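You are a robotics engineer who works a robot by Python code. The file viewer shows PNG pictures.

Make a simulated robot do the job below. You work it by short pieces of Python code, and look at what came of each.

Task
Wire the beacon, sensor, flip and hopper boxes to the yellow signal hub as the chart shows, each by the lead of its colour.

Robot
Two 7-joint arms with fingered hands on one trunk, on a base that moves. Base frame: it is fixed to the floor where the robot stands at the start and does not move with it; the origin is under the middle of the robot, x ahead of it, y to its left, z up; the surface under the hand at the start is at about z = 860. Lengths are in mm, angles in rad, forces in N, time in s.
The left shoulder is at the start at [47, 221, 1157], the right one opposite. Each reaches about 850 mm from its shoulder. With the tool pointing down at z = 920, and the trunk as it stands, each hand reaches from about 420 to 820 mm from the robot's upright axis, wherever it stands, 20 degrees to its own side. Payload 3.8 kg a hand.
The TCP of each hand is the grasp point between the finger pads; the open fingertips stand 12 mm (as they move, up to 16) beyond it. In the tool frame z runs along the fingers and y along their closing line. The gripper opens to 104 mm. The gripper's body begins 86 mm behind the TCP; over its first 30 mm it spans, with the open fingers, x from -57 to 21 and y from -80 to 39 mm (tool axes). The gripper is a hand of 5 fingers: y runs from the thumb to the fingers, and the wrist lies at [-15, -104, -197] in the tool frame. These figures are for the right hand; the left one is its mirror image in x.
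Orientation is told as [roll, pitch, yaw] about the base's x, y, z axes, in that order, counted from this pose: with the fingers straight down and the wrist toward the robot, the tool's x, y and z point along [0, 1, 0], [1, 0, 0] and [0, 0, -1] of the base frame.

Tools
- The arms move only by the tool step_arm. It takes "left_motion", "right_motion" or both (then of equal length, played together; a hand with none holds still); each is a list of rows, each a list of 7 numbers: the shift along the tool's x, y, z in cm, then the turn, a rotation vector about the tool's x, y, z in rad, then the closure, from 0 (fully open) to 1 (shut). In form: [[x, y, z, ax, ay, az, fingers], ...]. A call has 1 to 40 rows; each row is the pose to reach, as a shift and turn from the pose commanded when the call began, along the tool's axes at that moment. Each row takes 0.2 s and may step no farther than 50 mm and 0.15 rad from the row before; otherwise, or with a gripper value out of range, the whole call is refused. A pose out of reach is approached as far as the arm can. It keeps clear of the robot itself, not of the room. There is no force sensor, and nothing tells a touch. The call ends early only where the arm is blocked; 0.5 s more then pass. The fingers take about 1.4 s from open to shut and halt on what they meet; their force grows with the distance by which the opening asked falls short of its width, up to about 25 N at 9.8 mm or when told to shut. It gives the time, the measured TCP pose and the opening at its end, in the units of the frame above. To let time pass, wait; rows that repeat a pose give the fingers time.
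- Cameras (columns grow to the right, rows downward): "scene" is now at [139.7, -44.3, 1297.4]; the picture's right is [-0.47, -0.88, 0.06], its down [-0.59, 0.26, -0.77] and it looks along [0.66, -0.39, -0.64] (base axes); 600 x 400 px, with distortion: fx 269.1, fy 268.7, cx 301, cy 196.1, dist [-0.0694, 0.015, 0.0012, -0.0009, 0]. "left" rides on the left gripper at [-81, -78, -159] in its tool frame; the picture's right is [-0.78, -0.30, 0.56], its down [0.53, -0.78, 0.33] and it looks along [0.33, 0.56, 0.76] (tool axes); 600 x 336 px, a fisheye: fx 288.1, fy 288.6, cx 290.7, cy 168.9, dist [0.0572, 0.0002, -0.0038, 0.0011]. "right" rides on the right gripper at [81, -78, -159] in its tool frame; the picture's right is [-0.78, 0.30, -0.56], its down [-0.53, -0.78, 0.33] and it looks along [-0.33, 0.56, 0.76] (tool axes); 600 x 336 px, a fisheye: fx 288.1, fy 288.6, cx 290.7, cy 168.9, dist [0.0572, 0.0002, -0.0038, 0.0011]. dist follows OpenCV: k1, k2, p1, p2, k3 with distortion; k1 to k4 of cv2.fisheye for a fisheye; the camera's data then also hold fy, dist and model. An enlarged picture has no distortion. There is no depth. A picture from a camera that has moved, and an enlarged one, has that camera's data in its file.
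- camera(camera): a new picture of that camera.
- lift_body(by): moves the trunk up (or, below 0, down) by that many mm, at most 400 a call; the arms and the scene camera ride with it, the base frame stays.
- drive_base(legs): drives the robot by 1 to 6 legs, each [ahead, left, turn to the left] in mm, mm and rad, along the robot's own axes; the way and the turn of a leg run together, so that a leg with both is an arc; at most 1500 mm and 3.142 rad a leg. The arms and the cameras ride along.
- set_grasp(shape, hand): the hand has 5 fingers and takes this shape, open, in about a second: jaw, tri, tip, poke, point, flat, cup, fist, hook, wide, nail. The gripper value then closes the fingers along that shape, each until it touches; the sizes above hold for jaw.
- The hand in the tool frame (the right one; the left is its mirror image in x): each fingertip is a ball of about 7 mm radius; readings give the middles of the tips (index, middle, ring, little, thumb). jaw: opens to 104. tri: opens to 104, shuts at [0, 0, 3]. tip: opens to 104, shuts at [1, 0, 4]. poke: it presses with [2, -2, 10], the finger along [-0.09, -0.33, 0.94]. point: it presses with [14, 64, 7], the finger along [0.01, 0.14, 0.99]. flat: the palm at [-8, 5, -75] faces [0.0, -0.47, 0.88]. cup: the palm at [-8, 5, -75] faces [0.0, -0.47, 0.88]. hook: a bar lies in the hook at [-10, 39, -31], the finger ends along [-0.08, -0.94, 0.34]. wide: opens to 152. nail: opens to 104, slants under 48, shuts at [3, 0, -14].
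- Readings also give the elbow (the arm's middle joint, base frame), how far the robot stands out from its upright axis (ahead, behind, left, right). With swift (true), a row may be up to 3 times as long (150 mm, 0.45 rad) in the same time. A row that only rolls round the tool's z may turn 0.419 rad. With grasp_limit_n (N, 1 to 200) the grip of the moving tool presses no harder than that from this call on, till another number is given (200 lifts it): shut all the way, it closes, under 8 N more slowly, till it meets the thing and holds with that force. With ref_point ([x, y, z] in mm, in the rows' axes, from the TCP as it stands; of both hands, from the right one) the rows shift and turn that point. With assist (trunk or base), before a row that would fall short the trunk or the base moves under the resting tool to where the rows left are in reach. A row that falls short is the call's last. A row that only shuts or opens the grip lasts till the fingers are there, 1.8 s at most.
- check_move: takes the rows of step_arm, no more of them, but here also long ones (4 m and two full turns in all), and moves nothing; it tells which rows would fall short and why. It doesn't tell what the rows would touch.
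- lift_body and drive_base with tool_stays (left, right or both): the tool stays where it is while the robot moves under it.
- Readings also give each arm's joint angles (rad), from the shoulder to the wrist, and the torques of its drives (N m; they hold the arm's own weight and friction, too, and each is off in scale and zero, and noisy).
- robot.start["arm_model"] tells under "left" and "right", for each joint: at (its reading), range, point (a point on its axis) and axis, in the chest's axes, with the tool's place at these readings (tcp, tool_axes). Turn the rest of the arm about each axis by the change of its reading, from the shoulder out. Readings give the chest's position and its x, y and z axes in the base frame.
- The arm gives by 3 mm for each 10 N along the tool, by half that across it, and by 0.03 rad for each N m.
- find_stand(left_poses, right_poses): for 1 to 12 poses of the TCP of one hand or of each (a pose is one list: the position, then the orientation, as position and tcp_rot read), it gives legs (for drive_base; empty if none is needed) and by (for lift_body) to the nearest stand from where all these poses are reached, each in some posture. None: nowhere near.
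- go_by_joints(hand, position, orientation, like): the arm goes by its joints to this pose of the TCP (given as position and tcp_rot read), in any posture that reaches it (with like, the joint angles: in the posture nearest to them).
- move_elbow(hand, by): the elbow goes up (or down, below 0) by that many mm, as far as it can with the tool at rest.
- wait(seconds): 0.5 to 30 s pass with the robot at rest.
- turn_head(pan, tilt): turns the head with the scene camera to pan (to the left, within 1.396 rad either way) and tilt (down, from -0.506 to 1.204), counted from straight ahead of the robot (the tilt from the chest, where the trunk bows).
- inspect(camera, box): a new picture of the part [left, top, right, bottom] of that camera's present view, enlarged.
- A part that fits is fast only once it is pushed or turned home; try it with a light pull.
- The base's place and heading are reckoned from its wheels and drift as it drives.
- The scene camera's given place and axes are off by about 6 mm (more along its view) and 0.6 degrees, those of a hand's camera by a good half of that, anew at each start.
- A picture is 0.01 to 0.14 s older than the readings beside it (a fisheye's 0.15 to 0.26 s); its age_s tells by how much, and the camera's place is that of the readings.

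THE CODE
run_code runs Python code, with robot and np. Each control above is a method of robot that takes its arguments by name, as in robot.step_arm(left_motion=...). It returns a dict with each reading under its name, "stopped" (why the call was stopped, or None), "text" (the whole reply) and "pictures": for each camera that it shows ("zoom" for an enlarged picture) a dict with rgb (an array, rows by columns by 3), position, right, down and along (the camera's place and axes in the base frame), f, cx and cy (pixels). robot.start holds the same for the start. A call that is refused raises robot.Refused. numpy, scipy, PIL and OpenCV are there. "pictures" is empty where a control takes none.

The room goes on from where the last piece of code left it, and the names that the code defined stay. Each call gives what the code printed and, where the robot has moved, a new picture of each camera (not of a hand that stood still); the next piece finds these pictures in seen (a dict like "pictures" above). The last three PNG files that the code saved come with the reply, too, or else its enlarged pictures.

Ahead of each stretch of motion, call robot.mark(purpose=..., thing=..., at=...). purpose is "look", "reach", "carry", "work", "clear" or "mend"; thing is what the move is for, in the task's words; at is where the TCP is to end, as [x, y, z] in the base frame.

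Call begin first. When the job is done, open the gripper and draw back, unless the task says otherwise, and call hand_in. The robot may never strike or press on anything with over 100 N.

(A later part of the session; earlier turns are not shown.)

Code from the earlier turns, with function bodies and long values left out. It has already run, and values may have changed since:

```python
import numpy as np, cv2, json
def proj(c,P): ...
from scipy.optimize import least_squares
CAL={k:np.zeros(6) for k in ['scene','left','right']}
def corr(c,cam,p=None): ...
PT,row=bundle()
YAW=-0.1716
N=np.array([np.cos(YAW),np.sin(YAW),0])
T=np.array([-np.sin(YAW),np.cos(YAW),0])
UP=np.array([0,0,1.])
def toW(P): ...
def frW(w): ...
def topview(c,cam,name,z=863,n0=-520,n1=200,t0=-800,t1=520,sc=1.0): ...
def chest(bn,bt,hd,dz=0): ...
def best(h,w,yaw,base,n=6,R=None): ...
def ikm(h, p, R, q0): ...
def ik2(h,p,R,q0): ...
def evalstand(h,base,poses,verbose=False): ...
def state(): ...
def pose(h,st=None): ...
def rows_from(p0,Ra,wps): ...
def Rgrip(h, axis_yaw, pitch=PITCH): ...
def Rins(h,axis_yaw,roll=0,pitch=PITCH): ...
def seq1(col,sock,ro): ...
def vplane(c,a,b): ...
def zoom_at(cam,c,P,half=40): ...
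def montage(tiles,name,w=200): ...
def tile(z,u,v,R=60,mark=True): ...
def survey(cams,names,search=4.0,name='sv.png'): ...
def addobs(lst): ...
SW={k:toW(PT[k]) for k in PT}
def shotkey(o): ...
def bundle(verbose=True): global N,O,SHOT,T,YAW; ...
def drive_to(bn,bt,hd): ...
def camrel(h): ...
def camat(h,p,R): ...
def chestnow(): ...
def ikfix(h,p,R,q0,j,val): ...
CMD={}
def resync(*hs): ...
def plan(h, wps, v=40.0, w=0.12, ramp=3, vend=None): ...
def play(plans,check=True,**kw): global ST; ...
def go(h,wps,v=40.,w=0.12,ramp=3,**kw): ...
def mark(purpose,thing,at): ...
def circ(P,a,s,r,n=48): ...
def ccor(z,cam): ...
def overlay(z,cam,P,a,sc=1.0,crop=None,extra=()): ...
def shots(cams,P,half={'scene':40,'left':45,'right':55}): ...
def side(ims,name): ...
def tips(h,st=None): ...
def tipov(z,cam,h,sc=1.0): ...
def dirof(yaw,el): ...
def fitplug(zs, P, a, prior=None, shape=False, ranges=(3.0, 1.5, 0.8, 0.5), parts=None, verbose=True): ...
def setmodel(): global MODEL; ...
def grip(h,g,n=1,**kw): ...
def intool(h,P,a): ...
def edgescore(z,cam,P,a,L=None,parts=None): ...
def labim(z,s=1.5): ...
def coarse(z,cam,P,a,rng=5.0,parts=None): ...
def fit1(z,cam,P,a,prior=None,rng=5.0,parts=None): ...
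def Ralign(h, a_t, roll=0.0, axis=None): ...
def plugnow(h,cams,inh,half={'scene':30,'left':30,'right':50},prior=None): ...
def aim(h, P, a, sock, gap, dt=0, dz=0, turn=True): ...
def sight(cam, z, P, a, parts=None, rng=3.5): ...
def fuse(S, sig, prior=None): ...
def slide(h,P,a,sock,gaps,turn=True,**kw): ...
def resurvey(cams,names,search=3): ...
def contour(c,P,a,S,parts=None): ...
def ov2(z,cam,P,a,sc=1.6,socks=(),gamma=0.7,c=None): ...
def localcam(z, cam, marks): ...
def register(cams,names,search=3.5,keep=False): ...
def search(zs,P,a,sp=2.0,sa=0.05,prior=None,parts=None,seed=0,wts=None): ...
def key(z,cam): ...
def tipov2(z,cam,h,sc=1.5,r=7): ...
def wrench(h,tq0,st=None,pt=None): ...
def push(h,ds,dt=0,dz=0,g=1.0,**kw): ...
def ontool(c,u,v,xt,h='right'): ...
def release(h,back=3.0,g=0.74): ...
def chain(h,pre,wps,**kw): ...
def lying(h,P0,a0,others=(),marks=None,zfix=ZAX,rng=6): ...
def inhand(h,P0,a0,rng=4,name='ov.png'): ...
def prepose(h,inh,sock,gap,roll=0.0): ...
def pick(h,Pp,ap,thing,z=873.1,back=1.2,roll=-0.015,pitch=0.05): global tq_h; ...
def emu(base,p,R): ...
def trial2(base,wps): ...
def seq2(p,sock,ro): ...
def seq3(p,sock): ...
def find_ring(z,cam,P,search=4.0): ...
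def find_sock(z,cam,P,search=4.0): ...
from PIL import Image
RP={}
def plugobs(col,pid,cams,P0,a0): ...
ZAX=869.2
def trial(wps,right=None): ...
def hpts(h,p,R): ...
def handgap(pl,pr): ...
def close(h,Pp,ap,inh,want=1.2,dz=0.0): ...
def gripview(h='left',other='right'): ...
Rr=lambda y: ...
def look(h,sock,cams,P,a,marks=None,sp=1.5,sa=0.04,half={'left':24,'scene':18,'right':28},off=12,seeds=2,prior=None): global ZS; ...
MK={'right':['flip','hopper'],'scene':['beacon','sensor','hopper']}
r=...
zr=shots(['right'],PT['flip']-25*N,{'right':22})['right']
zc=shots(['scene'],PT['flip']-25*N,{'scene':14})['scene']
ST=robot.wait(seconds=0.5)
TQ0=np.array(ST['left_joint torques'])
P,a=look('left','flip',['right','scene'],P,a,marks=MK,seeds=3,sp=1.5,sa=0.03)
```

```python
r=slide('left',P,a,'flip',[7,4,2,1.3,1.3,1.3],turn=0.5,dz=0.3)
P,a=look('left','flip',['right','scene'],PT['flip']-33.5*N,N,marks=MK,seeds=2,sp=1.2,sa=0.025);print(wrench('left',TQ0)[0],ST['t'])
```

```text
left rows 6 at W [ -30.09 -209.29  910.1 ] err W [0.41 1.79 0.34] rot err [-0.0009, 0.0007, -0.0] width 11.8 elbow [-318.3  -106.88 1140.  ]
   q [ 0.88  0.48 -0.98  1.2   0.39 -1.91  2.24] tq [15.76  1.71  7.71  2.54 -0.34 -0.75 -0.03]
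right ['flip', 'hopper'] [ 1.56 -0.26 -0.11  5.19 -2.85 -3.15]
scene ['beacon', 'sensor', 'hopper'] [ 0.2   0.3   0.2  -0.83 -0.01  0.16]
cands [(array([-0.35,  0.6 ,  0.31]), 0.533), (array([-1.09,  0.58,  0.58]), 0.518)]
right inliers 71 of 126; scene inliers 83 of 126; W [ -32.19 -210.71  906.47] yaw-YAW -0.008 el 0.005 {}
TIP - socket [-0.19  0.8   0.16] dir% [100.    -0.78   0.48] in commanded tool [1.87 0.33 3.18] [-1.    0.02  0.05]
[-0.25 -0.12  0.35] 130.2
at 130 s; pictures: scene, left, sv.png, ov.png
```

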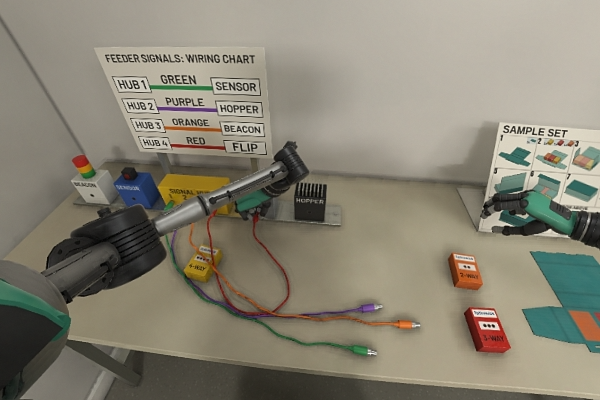

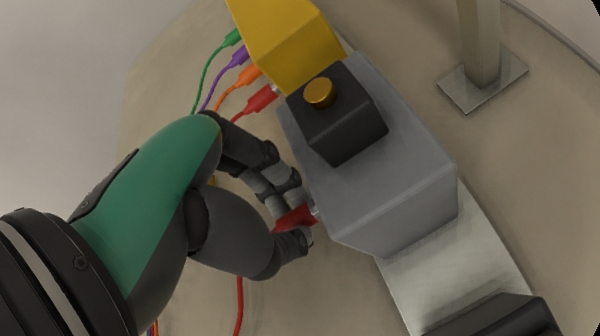

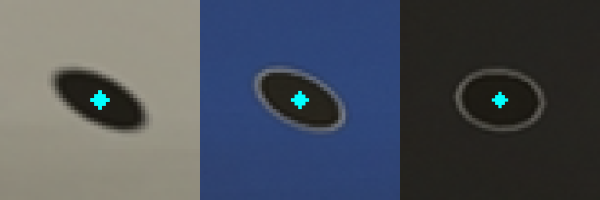

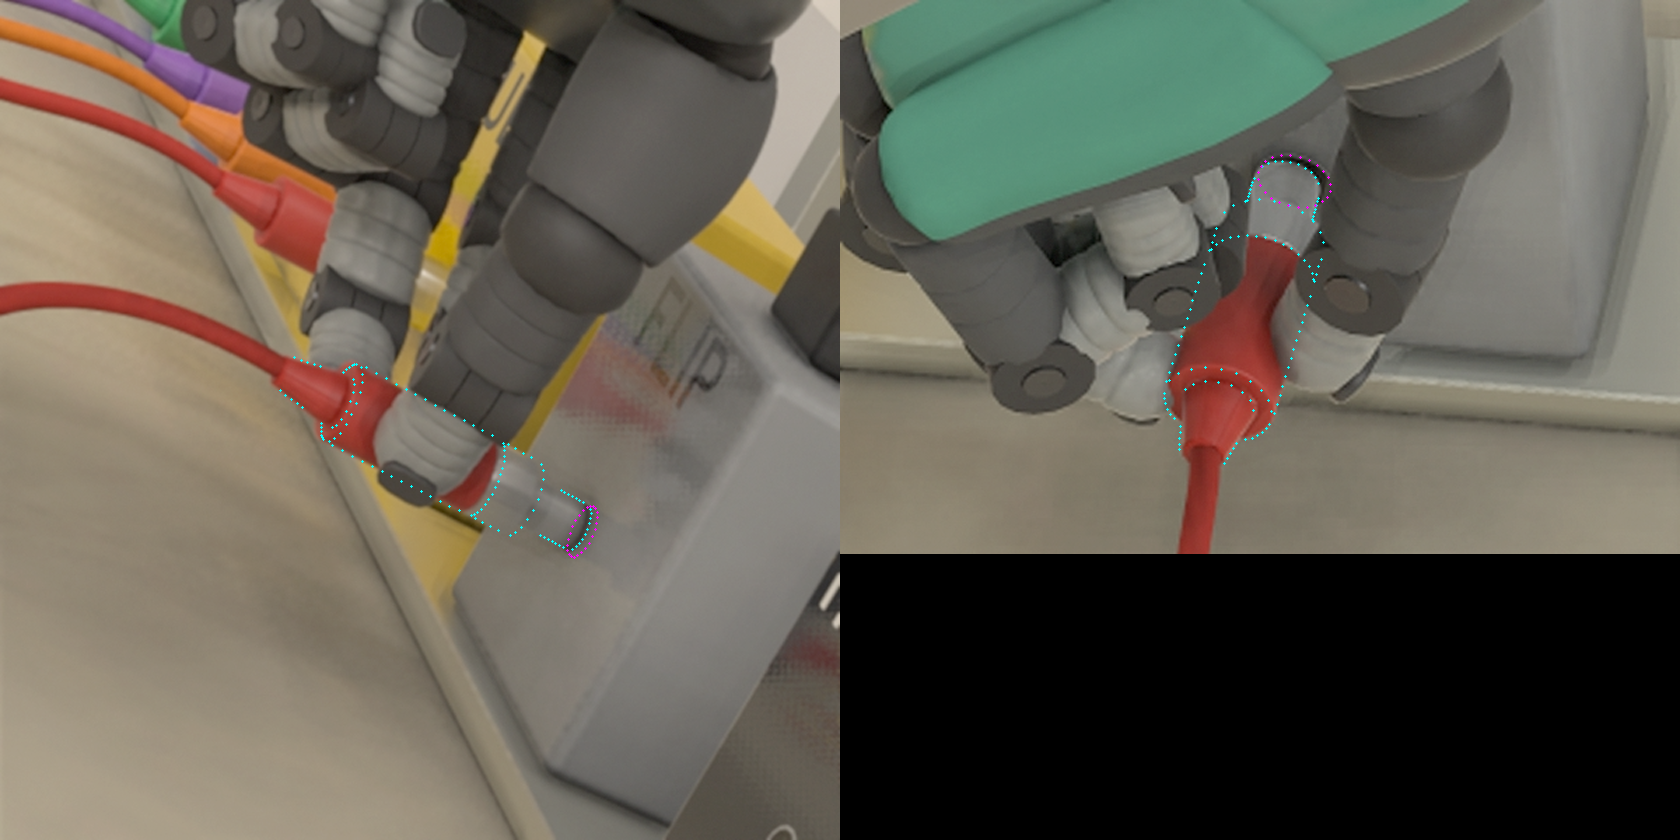

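```python
PRI={}
def localcam(z,cam,marks):
    x0=PRI.get(cam,np.zeros(6))/[1,1,1,1e-3,1e-3,1e-3];sd=np.array([1,1,1,2,2,2.]) if cam not in PRI else np.array([.3,.3,.3,.5,.5,.5])
    def res(x):
        r=[]
        for k,zk,u,v in marks:
            c=corr(zk,cam,CAL[cam]+x*[1,1,1,1e-3,1e-3,1e-3]);kk=c['f']/((PT[k]-c['position'])@c['along'])
            r+=list((proj(c,PT[k])-[u,v])/kk/0.1)
        return np.r_[r,(x-x0)/sd]
    x=least_squares(res,x0,loss='soft_l1').x*[1,1,1,1e-3,1e-3,1e-3]
    SHOT[key(z,cam)]=x;return x
PRI['right']=np.array([-1.13,-3.04,-0.02,-0.29e-3,0.1e-3,0.15e-3])
MK={'right':['hopper'],'scene':['beacon','sensor','hopper']}
P,a=look('left','flip',['right','scene'],P-1*N,a,marks=MK,seeds=2,sp=1.0,sa=0.02)
```

```text
right ['hopper'] [-1.12 -2.87  0.03 -0.54  0.15  0.05]
scene ['beacon', 'sensor', 'hopper'] [ 0.23  0.31  0.22 -0.82 -0.04  0.16]
cands [(array([-0.28,  0.58,  0.33]), 0.599), (array([-0.27,  0.6 ,  0.3 ]), 0.599)]
right inliers 88 of 126; scene inliers 78 of 126; W [ -32.21 -210.68  906.56] yaw-YAW -0.009 el 0.000 {}
TIP - socket [-0.21  0.79  0.11] dir% [100.    -0.87   0.03] in commanded tool [1.89 0.36 3.09] [-1.    0.02  0.06]
at 130 s; pictures: sv.png, ov.png
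```

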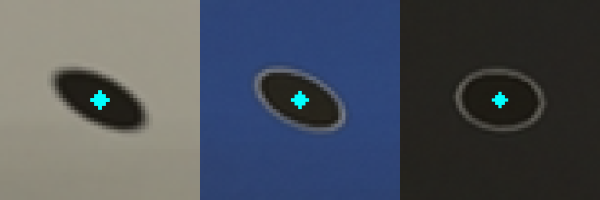

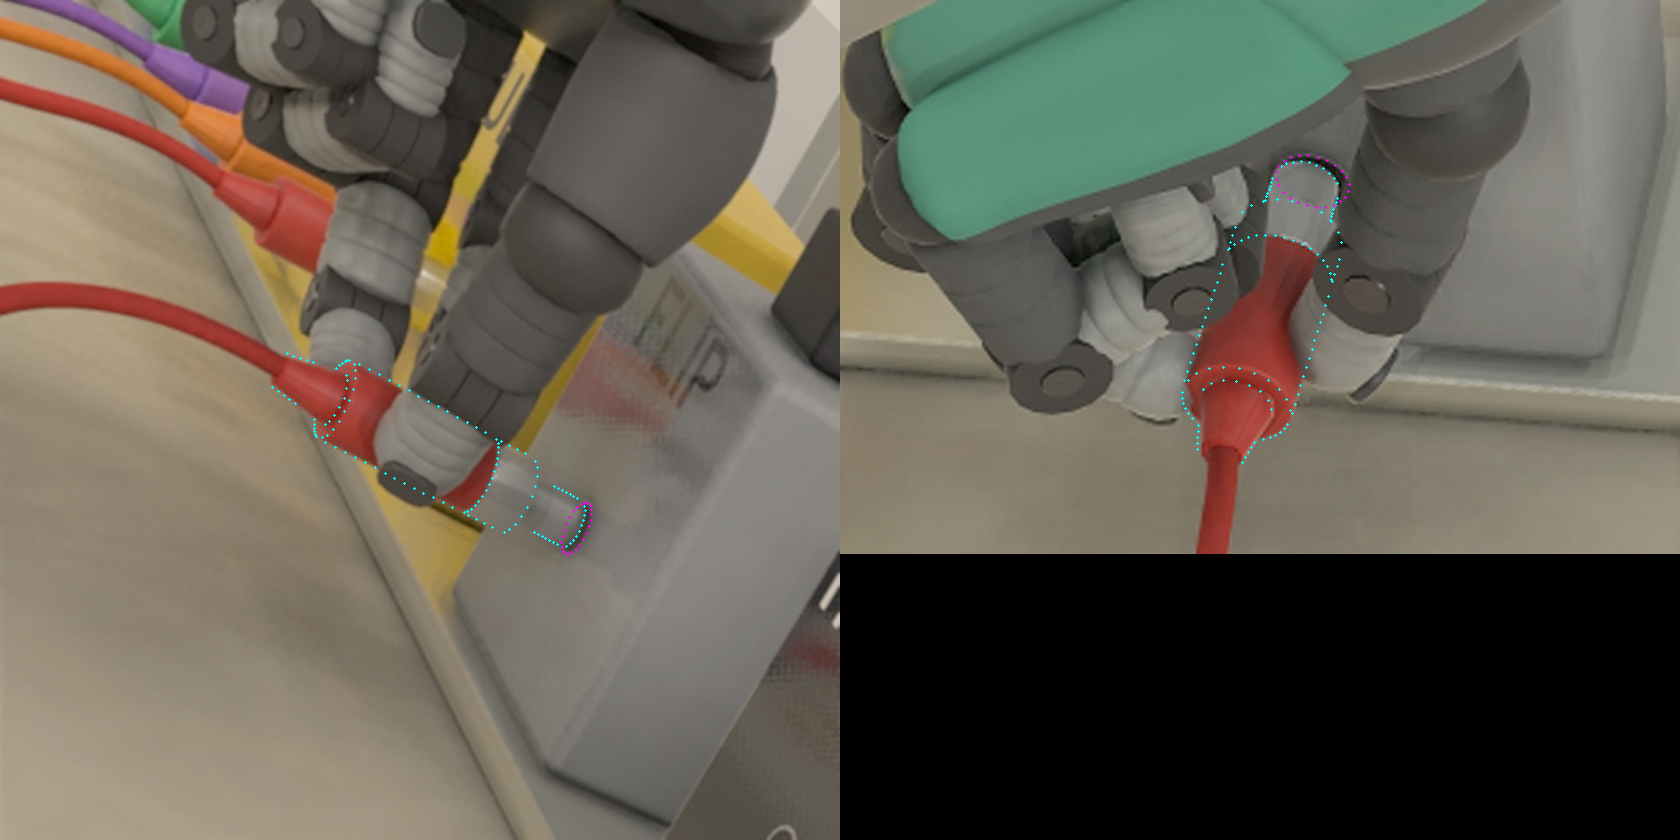

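```python
r=push('left',[0,0.5,2,3.5,3.5],dt=-0.9,dz=0.0);print('force',wrench('left',TQ0)[0])
P,a=look('left','flip',['right','scene'],P+2.5*N-0.5*T,a,marks=MK,seeds=2,sp=1.2,sa=0.02)
```

```text
left rows 5 at W [ -28.25 -209.99  909.  ] err W [-1.24  1.99 -0.76] rot err [-0.0009, 0.0007, -0.0] width 11.9 elbow [-314.19 -111.36 1139.3 ]
   q [ 0.89  0.46 -0.98  1.18  0.39 -1.9   2.23] tq [16.66  0.61  7.77  2.71 -0.52 -0.19  0.06]
force [ 2.19 -1.1  -0.08]
right ['hopper'] [-1.16 -2.97 -0.01 -0.4   0.07  0.09]
scene ['beacon', 'sensor', 'hopper'] [ 0.15  0.3   0.24 -0.83 -0.01  0.14]
cands [(array([ 1.98,  0.01, -0.41]), 0.572), (array([ 2.21,  0.13, -1.2 ]), 0.575)]
right inliers 91 of 126; scene inliers 80 of 126; W [ -29.81 -211.53  906.21] yaw-YAW 0.004 el -0.035 {}
TIP - socket [ 2.17  0.36 -1.38] dir% [99.94  0.43 -3.53] in commanded tool [3.01 0.38 3.38] [-1.    0.03  0.09]
at 131 s; pictures: scene, sv.png, ov.png
```

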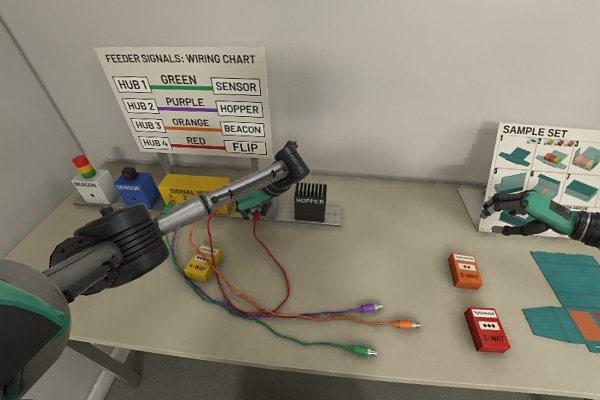

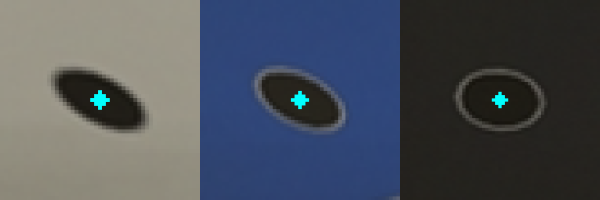

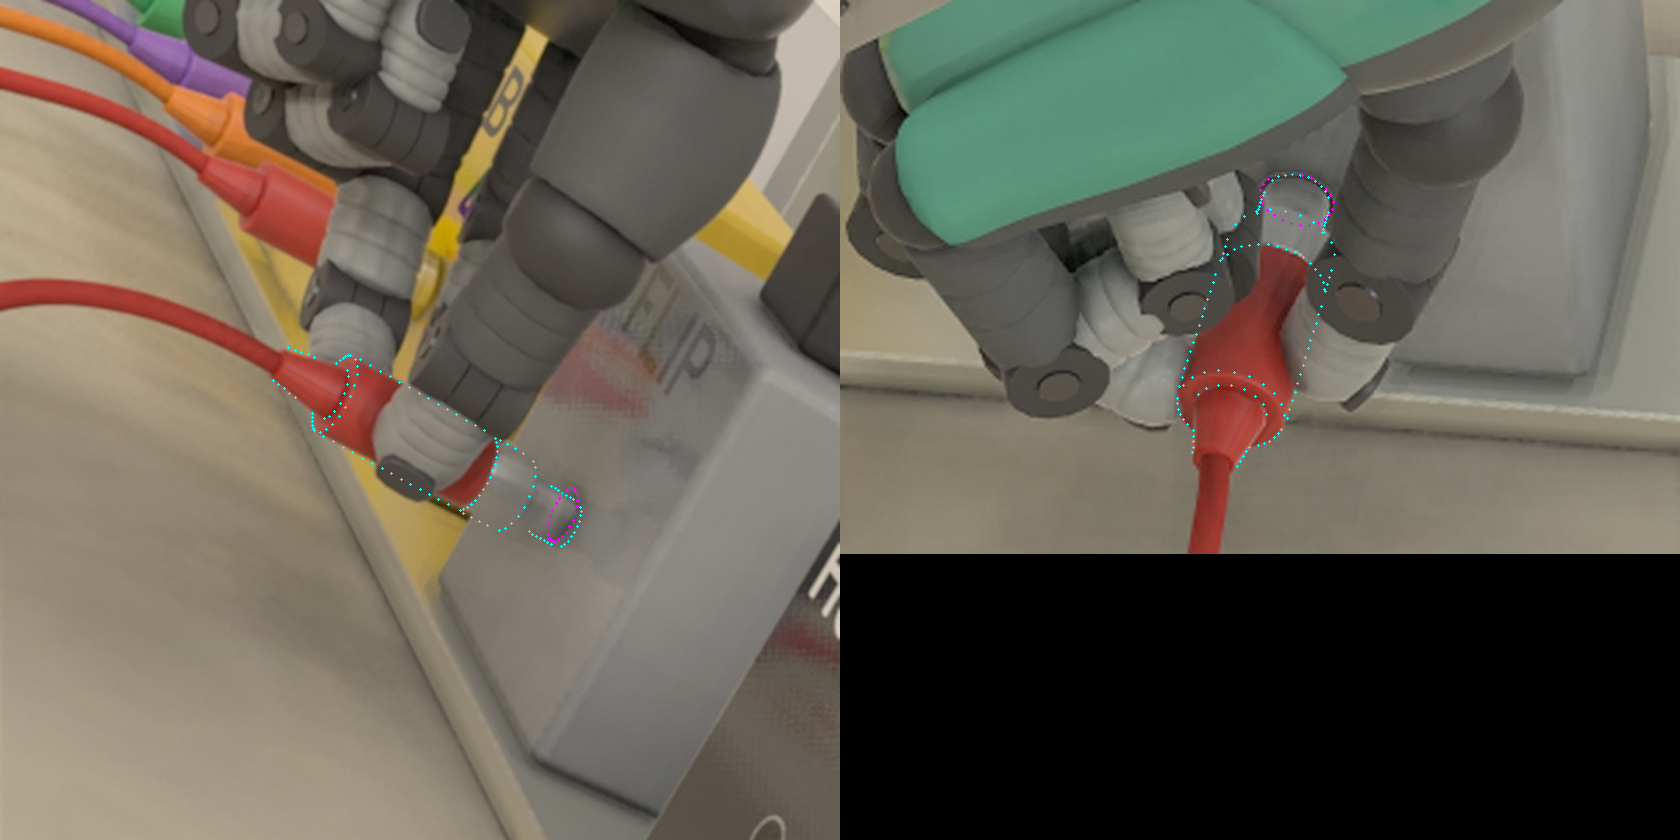

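```python
r=push('left',[2,4.5,7,9.5,12,14,15,15],dt=0,dz=0.4);print('force',wrench('left',TQ0)[0],ST['left_fingertips'])
P,a=look('left','flip',['right','scene'],PT['flip']-22*N,N,marks=MK,seeds=3,sp=2,sa=0.025)
```

```text
left rows 8 at W [ -16.37 -208.89  909.8 ] err W [-4.36  3.1  -0.36] rot err [0.0042, 0.0046, 0.002] width 11.9 elbow [-304.83 -120.52 1148.9 ]
   q [ 0.94  0.44 -1.02  1.09  0.41 -1.87  2.22] tq [20.39  0.71  8.78  3.36 -1.6   1.6   0.35]
force [11.46 -2.27 -0.11] [[-9.1, 11.0, 3.2], [8.9, 12.3, 2.5], [24.9, -4.4, -66.3], [37.2, -5.7, -70.6], [4.2, -12.9, 1.5]]
right ['hopper'] [-0.92 -2.74  0.14 -0.79  0.56  0.07]
scene ['beacon', 'hopper'] [ 0.01  0.26  0.07 -0.8   0.26  0.12]
cands [(array([10.13,  0.03, -0.05]), 0.516), (array([10.17,  0.22, -0.1 ]), 0.516), (array([10.17,  0.22, -0.1 ]), 0.516)]
right inliers 73 of 126; scene inliers 76 of 126; W [ -21.8  -210.8   907.38] yaw-YAW -0.026 el -0.028 {}
TIP - socket [10.18  0.14  0.02] dir% [99.93 -2.55 -2.79] in commanded tool [9.96 0.93 2.22] [-1.    0.    0.08]
at 133 s; pictures: scene, left, sv.png, ov.png
```

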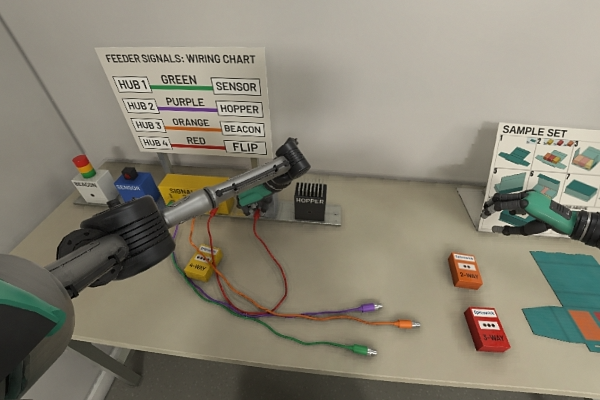

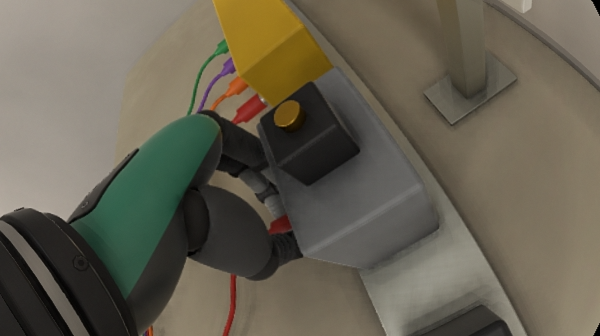

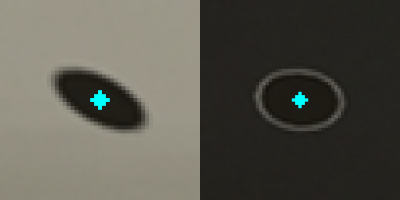

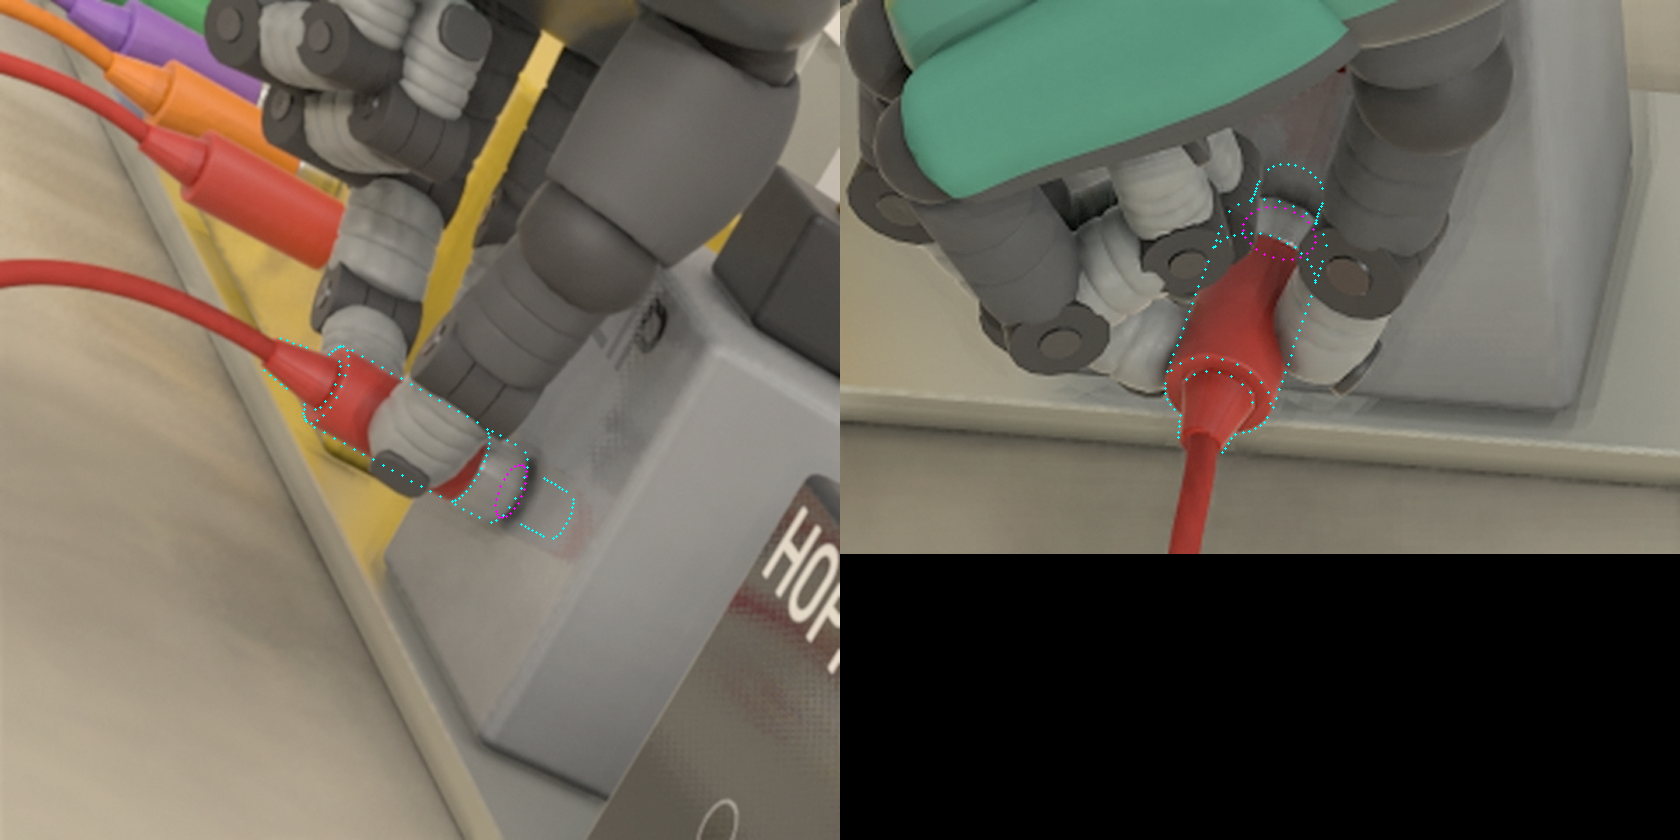

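```python
r=push('left',[1.5,2.5,2.5,2.5],dt=-0.6,dz=-0.3);print('force',wrench('left',TQ0)[0],ST['left_fingertips'])
P,a=look('left','flip',['right','scene'],PT['flip']-21.2*N,N,marks=MK,seeds=3,sp=1.2,sa=0.02)
```

```text
left rows 4 at W [ -15.   -208.55  909.9 ] err W [-5.5   4.03  0.04] rot err [0.0061, 0.0016, 0.004] width 12.0 elbow [-304.02 -119.87 1147.1 ]
   q [ 0.94  0.43 -1.02  1.08  0.41 -1.86  2.22] tq [19.53  1.16  8.48  2.74 -1.61  1.98  0.31]
force [13.1  -1.75 -3.21] [[-8.6, 10.7, 2.6], [9.2, 10.8, 3.5], [24.9, -4.4, -66.3], [37.2, -5.7, -70.6], [2.5, -13.0, 3.5]]
right ['hopper'] [-1.2  -2.66  0.01 -0.76  0.02 -0.05]
scene ['beacon', 'sensor', 'hopper'] [ 0.53  0.34  0.46 -0.79 -0.41  0.17]
cands [(array([10.78, -0.76,  0.27]), 0.504), (array([10.79, -0.75,  0.26]), 0.504), (array([10.78, -0.75,  0.28]), 0.504)]
right inliers 80 of 126; scene inliers 76 of 126; W [ -21.08 -211.89  906.74] yaw-YAW -0.023 el 0.001 {}
TIP - socket [10.91 -0.87  0.29] dir% [99.97 -2.32  0.06] in commanded tool [11.74  0.4   2.46] [-1.    0.    0.06]
at 134 s; pictures: scene, sv.png, ov.png
```

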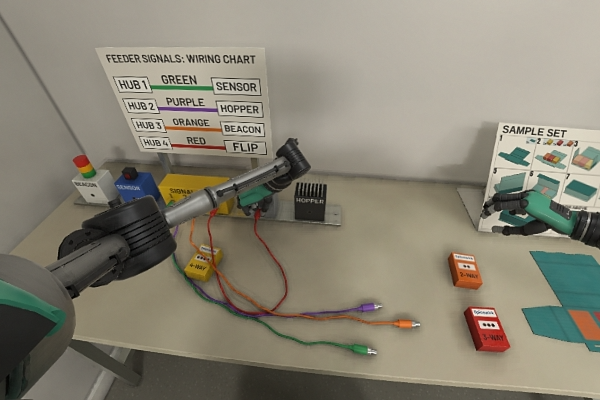

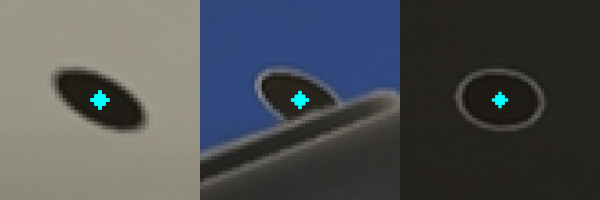

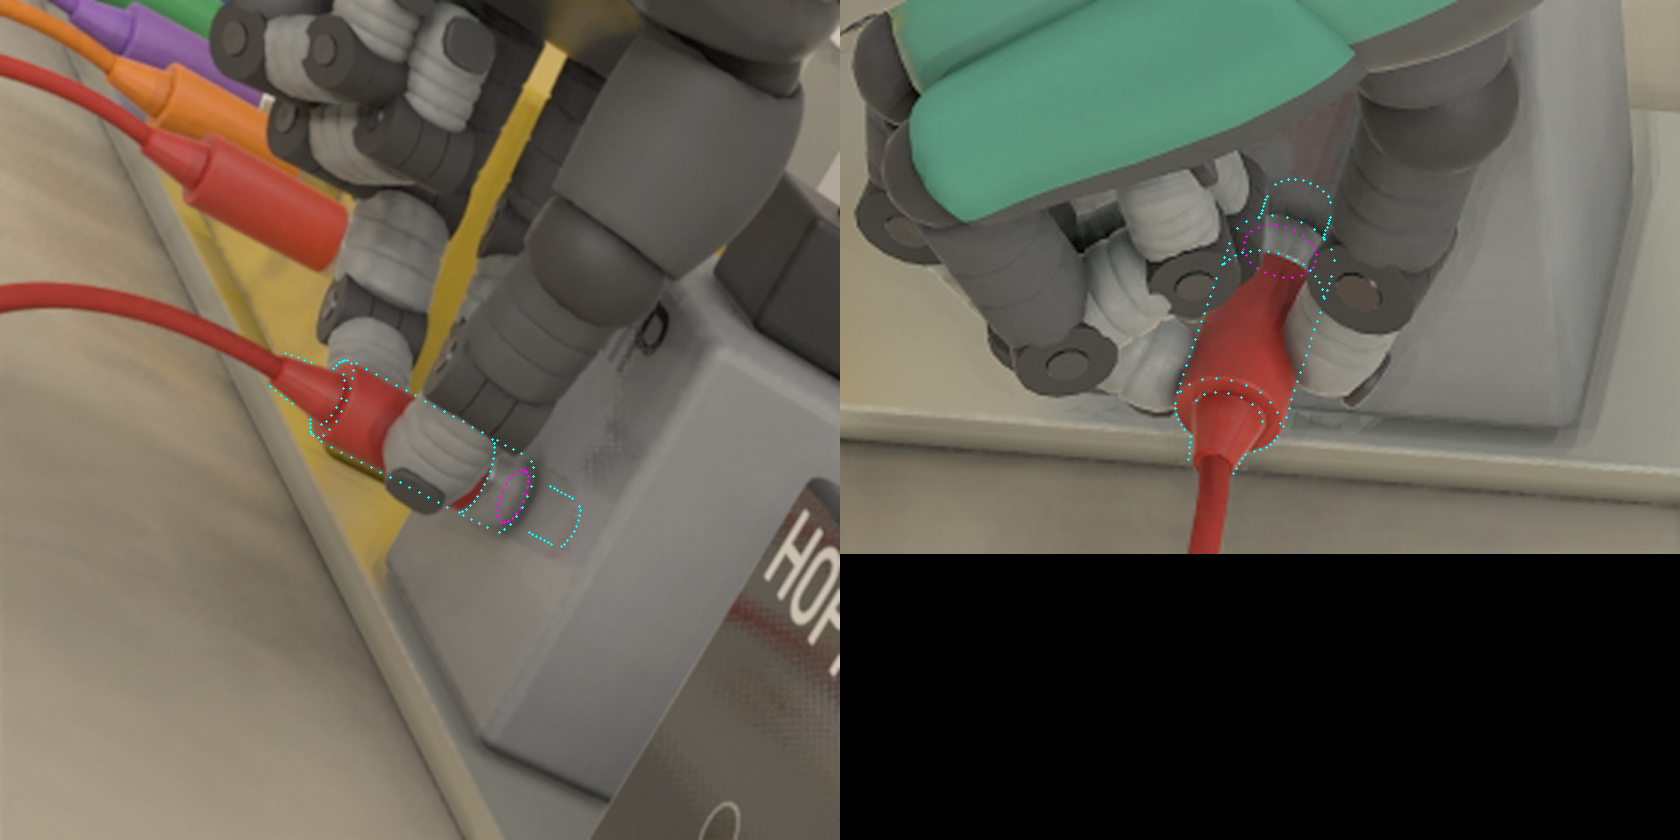

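```python
mark('work','light pull on the red plug in the flip box',CMD['left'][0]-11.5*N)
r=push('left',[-4,-8,-11.5,-11.5,-11.5]);print('force',wrench('left',TQ0)[0],ST['left_fingertips'])
MK={'right':['hopper'],'scene':['beacon','hopper']}
P,a=look('left','flip',['right','scene'],PT['flip']-21.2*N,N,marks=MK,seeds=3,sp=1.2,sa=0.02)
```

```text
left rows 5 at W [ -20.21 -211.97  908.7 ] err W [ 0.8   0.61 -1.16] rot err [0.0009, -0.0053, -0.003] width 12.2 elbow [-308.5  -111.41 1145.9 ]
   q [ 0.92  0.46 -1.01  1.15  0.41 -1.88  2.23] tq [14.71  0.18  6.86  2.04  0.28 -1.47 -0.14]
force [-4.42 -0.18  0.02] [[-7.8, 12.2, 2.5], [9.2, 10.8, 3.5], [24.9, -4.4, -66.3], [37.2, -5.7, -70.6], [-2.5, -12.9, 2.0]]
right ['hopper'] [-0.87 -2.25  0.2  -1.47  0.73  0.04]
scene ['beacon', 'hopper'] [ 0.03  0.29 -0.   -0.89  0.14  0.  ]
cands [(array([10.64, -0.89, -0.54]), 0.504), (array([10.64, -0.9 , -0.52]), 0.504), (array([10.65, -0.9 , -0.53]), 0.504)]
right inliers 83 of 126; scene inliers 65 of 126; W [ -21.24 -212.71  905.96] yaw-YAW 0.003 el -0.005 {}
TIP - socket [10.76 -0.85 -0.68] dir% [100.     0.31  -0.53] in commanded tool [ 0.45 -0.13  3.88] [-1.    0.03  0.06]
at 136 s; pictures: scene, left, sv.png, ov.png
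```

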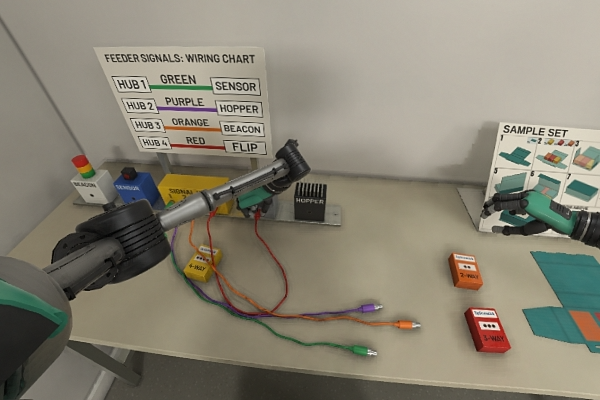

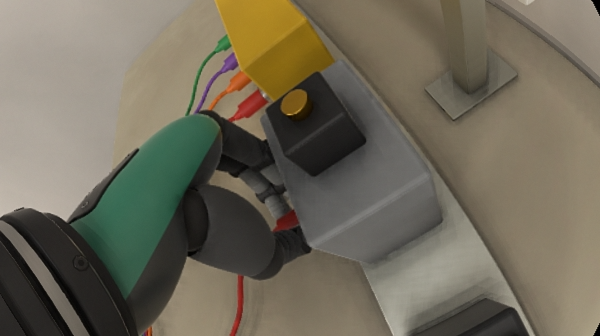

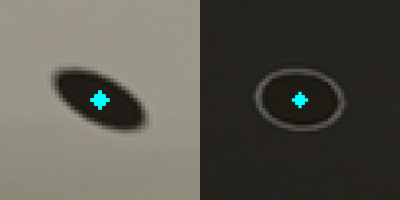

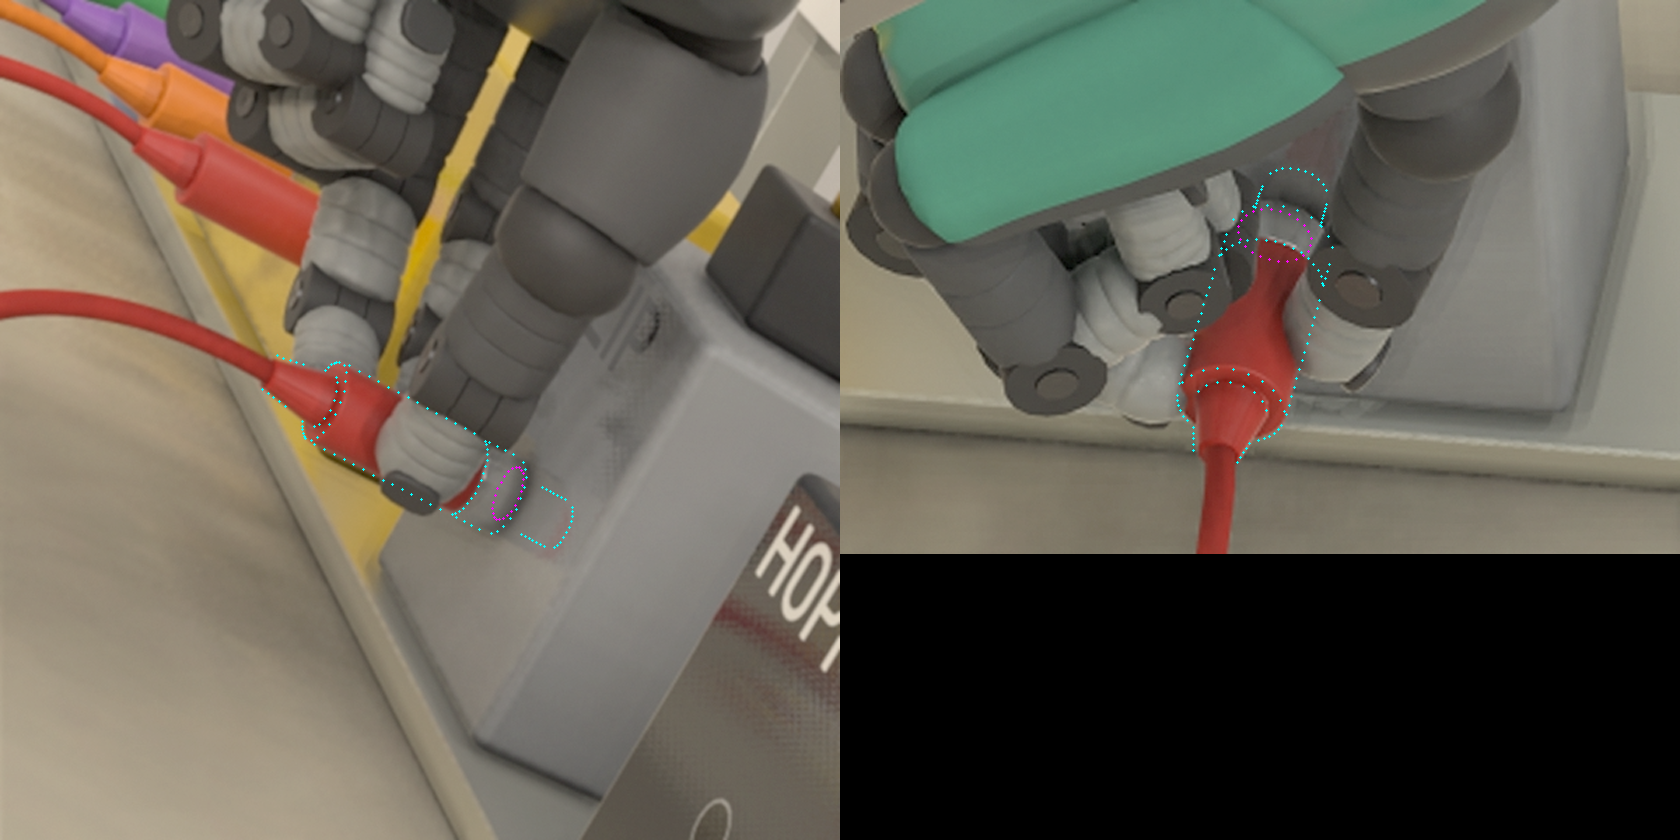

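```python
c=robot.camera(camera='scene')['pictures']['scene'];topview(c,'scene','tv.png',z=866,n0=-420,n1=60,t0=-700,t1=200,sc=1.4)
z=robot.inspect(camera='scene',box=[170,230,430,400])['pictures']['zoom'];Image.fromarray(z['rgb']).resize((1200,int(1200*z['rgb'].shape[0]/z['rgb'].shape[1])),Image.LANCZOS).save('z.png')
def remeasure(col,P0=None,a0=None,cam='scene',rng=8):
    if P0 is None: P0,a0=RP[col]
    z=shots([cam],P0+6*a0,{cam:30})[cam]
    P,a=fit1(z,cam,P0,a0,prior=lambda P,a:np.r_[(P[2]-ZAX)/0.2,a[2]/0.02],rng=rng);RP[col]=(P,dirof(np.arctan2(a[1],a[0]),0))
    return ov2(z,cam,P,a,sc=1.0)
side([remeasure(k) for k in ['purple','orange','green']],'ov.png')
```

```text
scene inliers 67 of 126; W [-240.6  -499.05  869.19] yaw-YAW -1.493 el -0.003 {}
scene inliers 113 of 126; W [-267.99 -573.94  869.12] yaw-YAW -1.526 el 0.000 {}
scene inliers 105 of 126; W [-326.49 -478.26  869.13] yaw-YAW -1.665 el -0.011 {}
at 136 s; pictures: tv.png, z.png, ov.png
```

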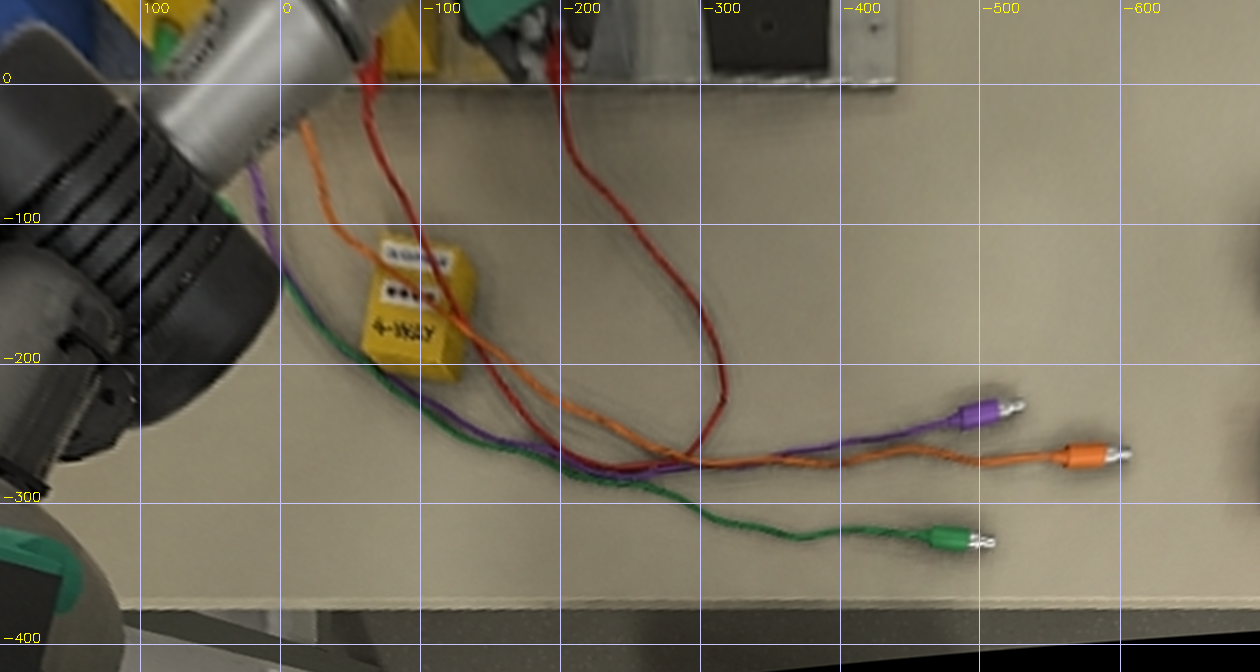

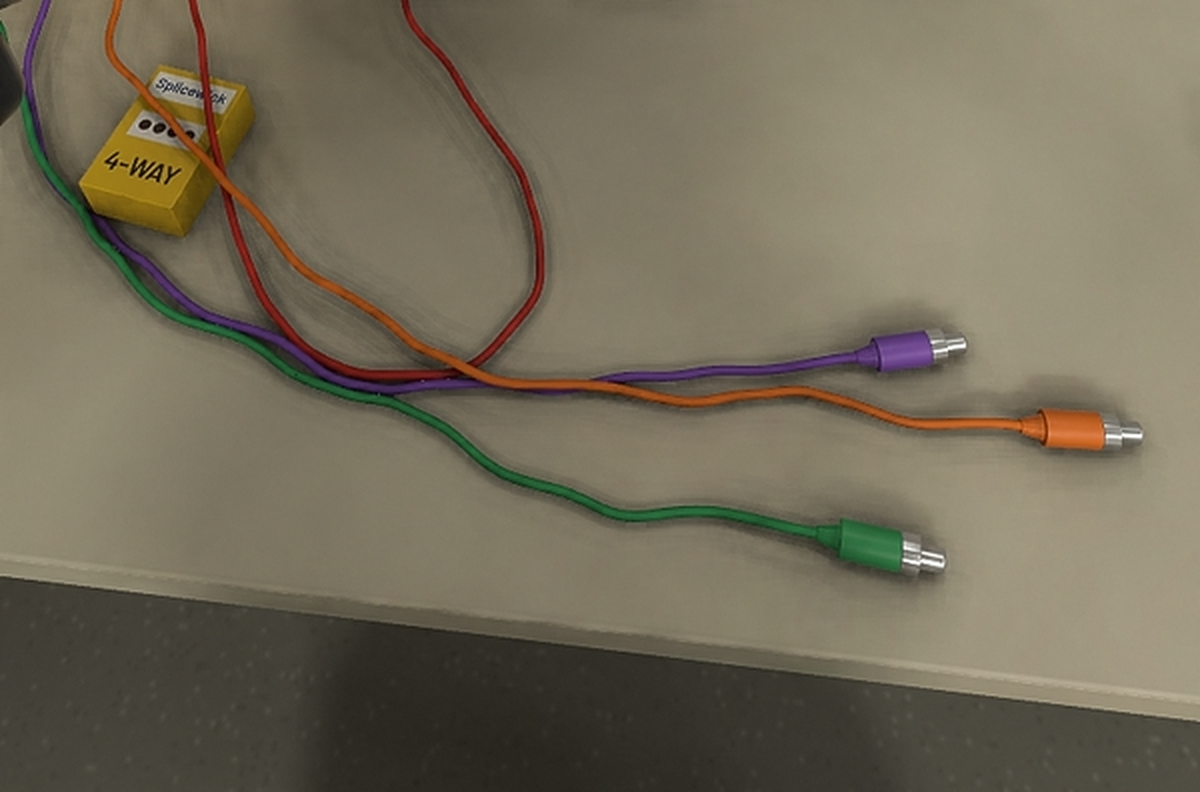

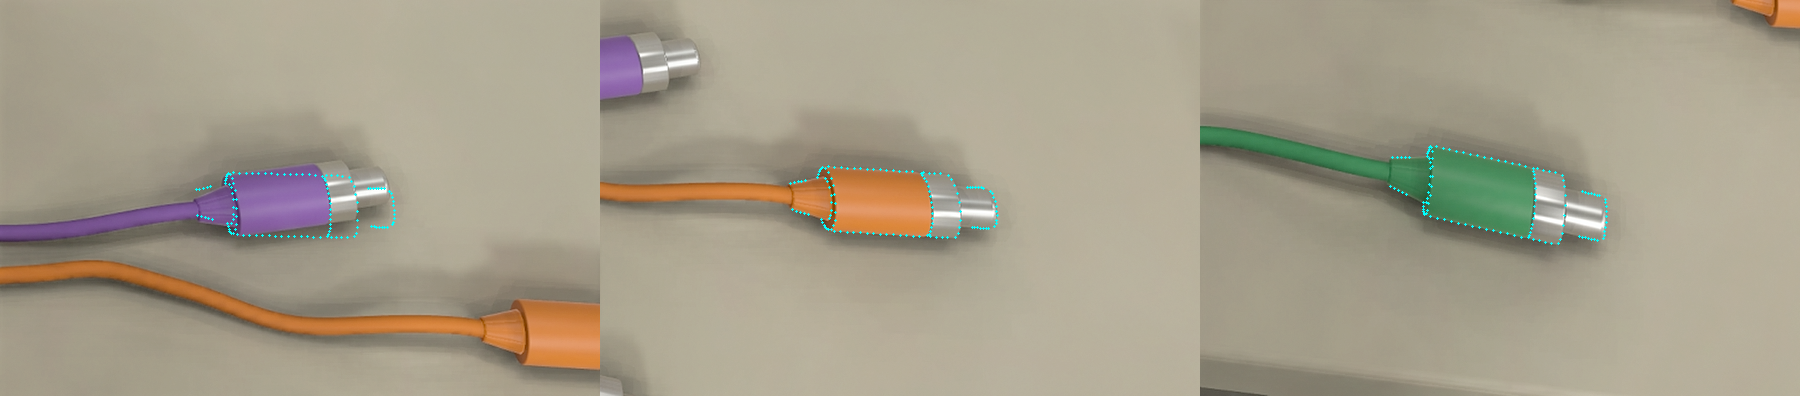

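```python
side([remeasure('purple',frW([-237,-498,ZAX]),dirof(YAW-1.33,0),rng=4)],'ov.png')
print([j['range'] for j in robot.start['arm_model']['left']['joints']] if 'joints' in robot.start['arm_model']['left'] else robot.start['arm_model']['left'])
for ro in [0,0.15,0.28]:
    print(ro,trial([([-30,-212,960],0,0),([-130,-330,975],-0.6,0),([-237,-498,925],-1.33,0),([-237,-498,870],-1.33,0),([-170,-450,950],-0.8,ro/2),([-80,-351,912],0,ro),([-8,-351,909],0,ro),([-30,-351,960],0,ro)],right=CMD['right']).split('\n')[:-2])
```

```text
scene inliers 114 of 126; W [-239.06 -498.85  869.08] yaw-YAW -1.327 el -0.008 {}
{'at': [1.51093, 0.07924, -0.76637, 1.54619, 0.59463, -2.00922, 0.86516], 'range': [[-1.15192, 2.96706], [-0.40143, 2.56563], [-2.56563, 2.56563], [0.03491, 2.51327], [-2.86234, 2.86234], [-2.00713, 2.00713], [-3.00197, 3.00197]], 'point': [[39.7, 152.2, 0.2], [39.7, 221.2, 0.2], [126.9, 228.2, -5.0], [333.2, 223.9, 4.0], [375.4, 154.4, 76.7], [402.6, 0.7, 236.0], [441.1, 0.8, 196.8]], 'axis': [[0.0, -1.0, 0.0001], [0.0595, 0.0001, 0.9982], [-0.9951, -0.0792, 0.0594], [0.0157, -0.7182, -0.6957], [-0.1221, 0.6892, -0.7142], [-0.543, -0.6488, -0.5332], [-0.7004, -0.0003, 0.7137]], 'slides': [False, False, False, False, False, False, False], 'tcp': [531.8, -14.2, 54.0], 'tool_axes': [[-0.0005, 1.0, 0.0], [0.9915, 0.0005, 0.1299], [0.1299, 0.0, -0.9915]], 'A': array([[ 0.  , -1.  ,  0.  ],
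       [ 0.06,  0.  ,  1.  ],
       [-1.  , -0.08,  0.06],
       [ 0.02, -0.72, -0.7 ],
       [-0.12,  0.69, -0.71],
       [-0.54, -0.65, -0.53],
       [-0.7 , -0.  ,  0.71]]), 'P': array([[ 39.7, 152.2,   0.2],
       [ 39.7, 221.2,   0.2],
       [126.9, 228.2,  -5. ],
       [333.2, 223.9,   4. ],
       [375.4, 154.4,  76.7],
       [402.6,   0.7, 236. ],
       [441.1,   0.8, 196.8]]), 'q0': array([ 1.51,  0.08, -0.77,  1.55,  0.59, -2.01,  0.87]), 'rng': array([[-1.15,  2.97],
       [-0.4 ,  2.57],
       [-2.57,  2.57],
       [ 0.03,  2.51],
       [-2.86,  2.86],
       [-2.01,  2.01],
       [-3.  ,  3.  ]])}
0 ['every row is in reach']
0.15 ['every row is in reach']
0.28 ['every row is in reach']
at 136 s; pictures: scene, ov.png
```

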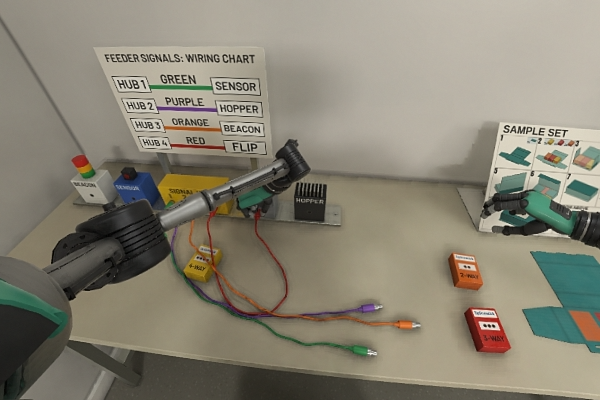

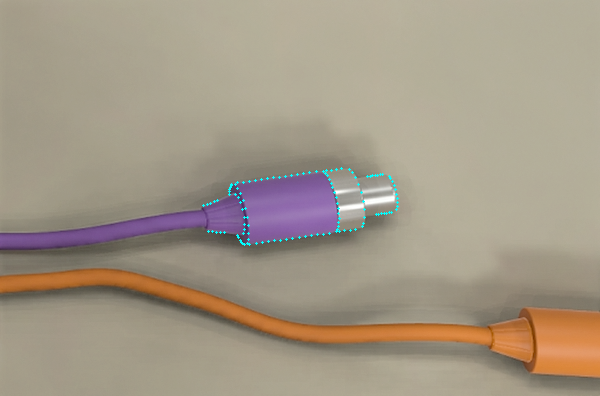

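```python
def letgo(h,thing,back=2.5,g=0.74):
    p,R=CMD[h];mark('clear',thing,p+45*UP-8*N)
    return play({h:chain(h,release(h,back,g=g),[(p+25*UP+1*N,R,g),(p+45*UP-8*N,R,g)],v=30,ramp=2)})
r=letgo('left','red plug in the flip box')
P0,a0=RP['purple'];Rg=Rgrip('left',np.arctan2(a0[1],a0[0]),0.05);hov=P0-1.2*a0;hov[2]=922
mark('reach','free plug of the purple lead',hov)
Rr=lambda y,ro=0:Rins('left',YAW+y,ro,0.05)
pl=plan('left',[(frW([-75,-250,975]),Rr(-0.2),0.72),(hov+40*UP+20*T+15*N,Rg,0.72),(hov,Rg,0.72)],v=42)
r=play({'left':pl+pl[-1:]})
```

```text
left rows 6 at W [ -31.5  -212.37  957.  ] err W [-2.49  0.22  2.14] rot err [0.003, -0.0014, -0.0] width 28.6 elbow [-305.98  -97.59 1152.8 ]
   q [ 0.93  0.51 -0.97  1.29  0.43 -2.01  2.23] tq [16.08  0.83  7.87  2.03 -0.33 -0.67 -0.05]
left rows 15 at W [-239.92 -496.26  919.6 ] err W [-0.57  1.43 -2.4 ] rot err [0.0014, 0.0024, 0.0072] width 30.6 elbow [-298.71 -175.67 1148.8 ]
   q [ 1.03  0.27 -1.62  1.83  0.39 -1.77  2.  ] tq [12.39 -2.38  9.18  2.26 -0.42 -0.48  0.03]
at 141 s; pictures: scene, left
```

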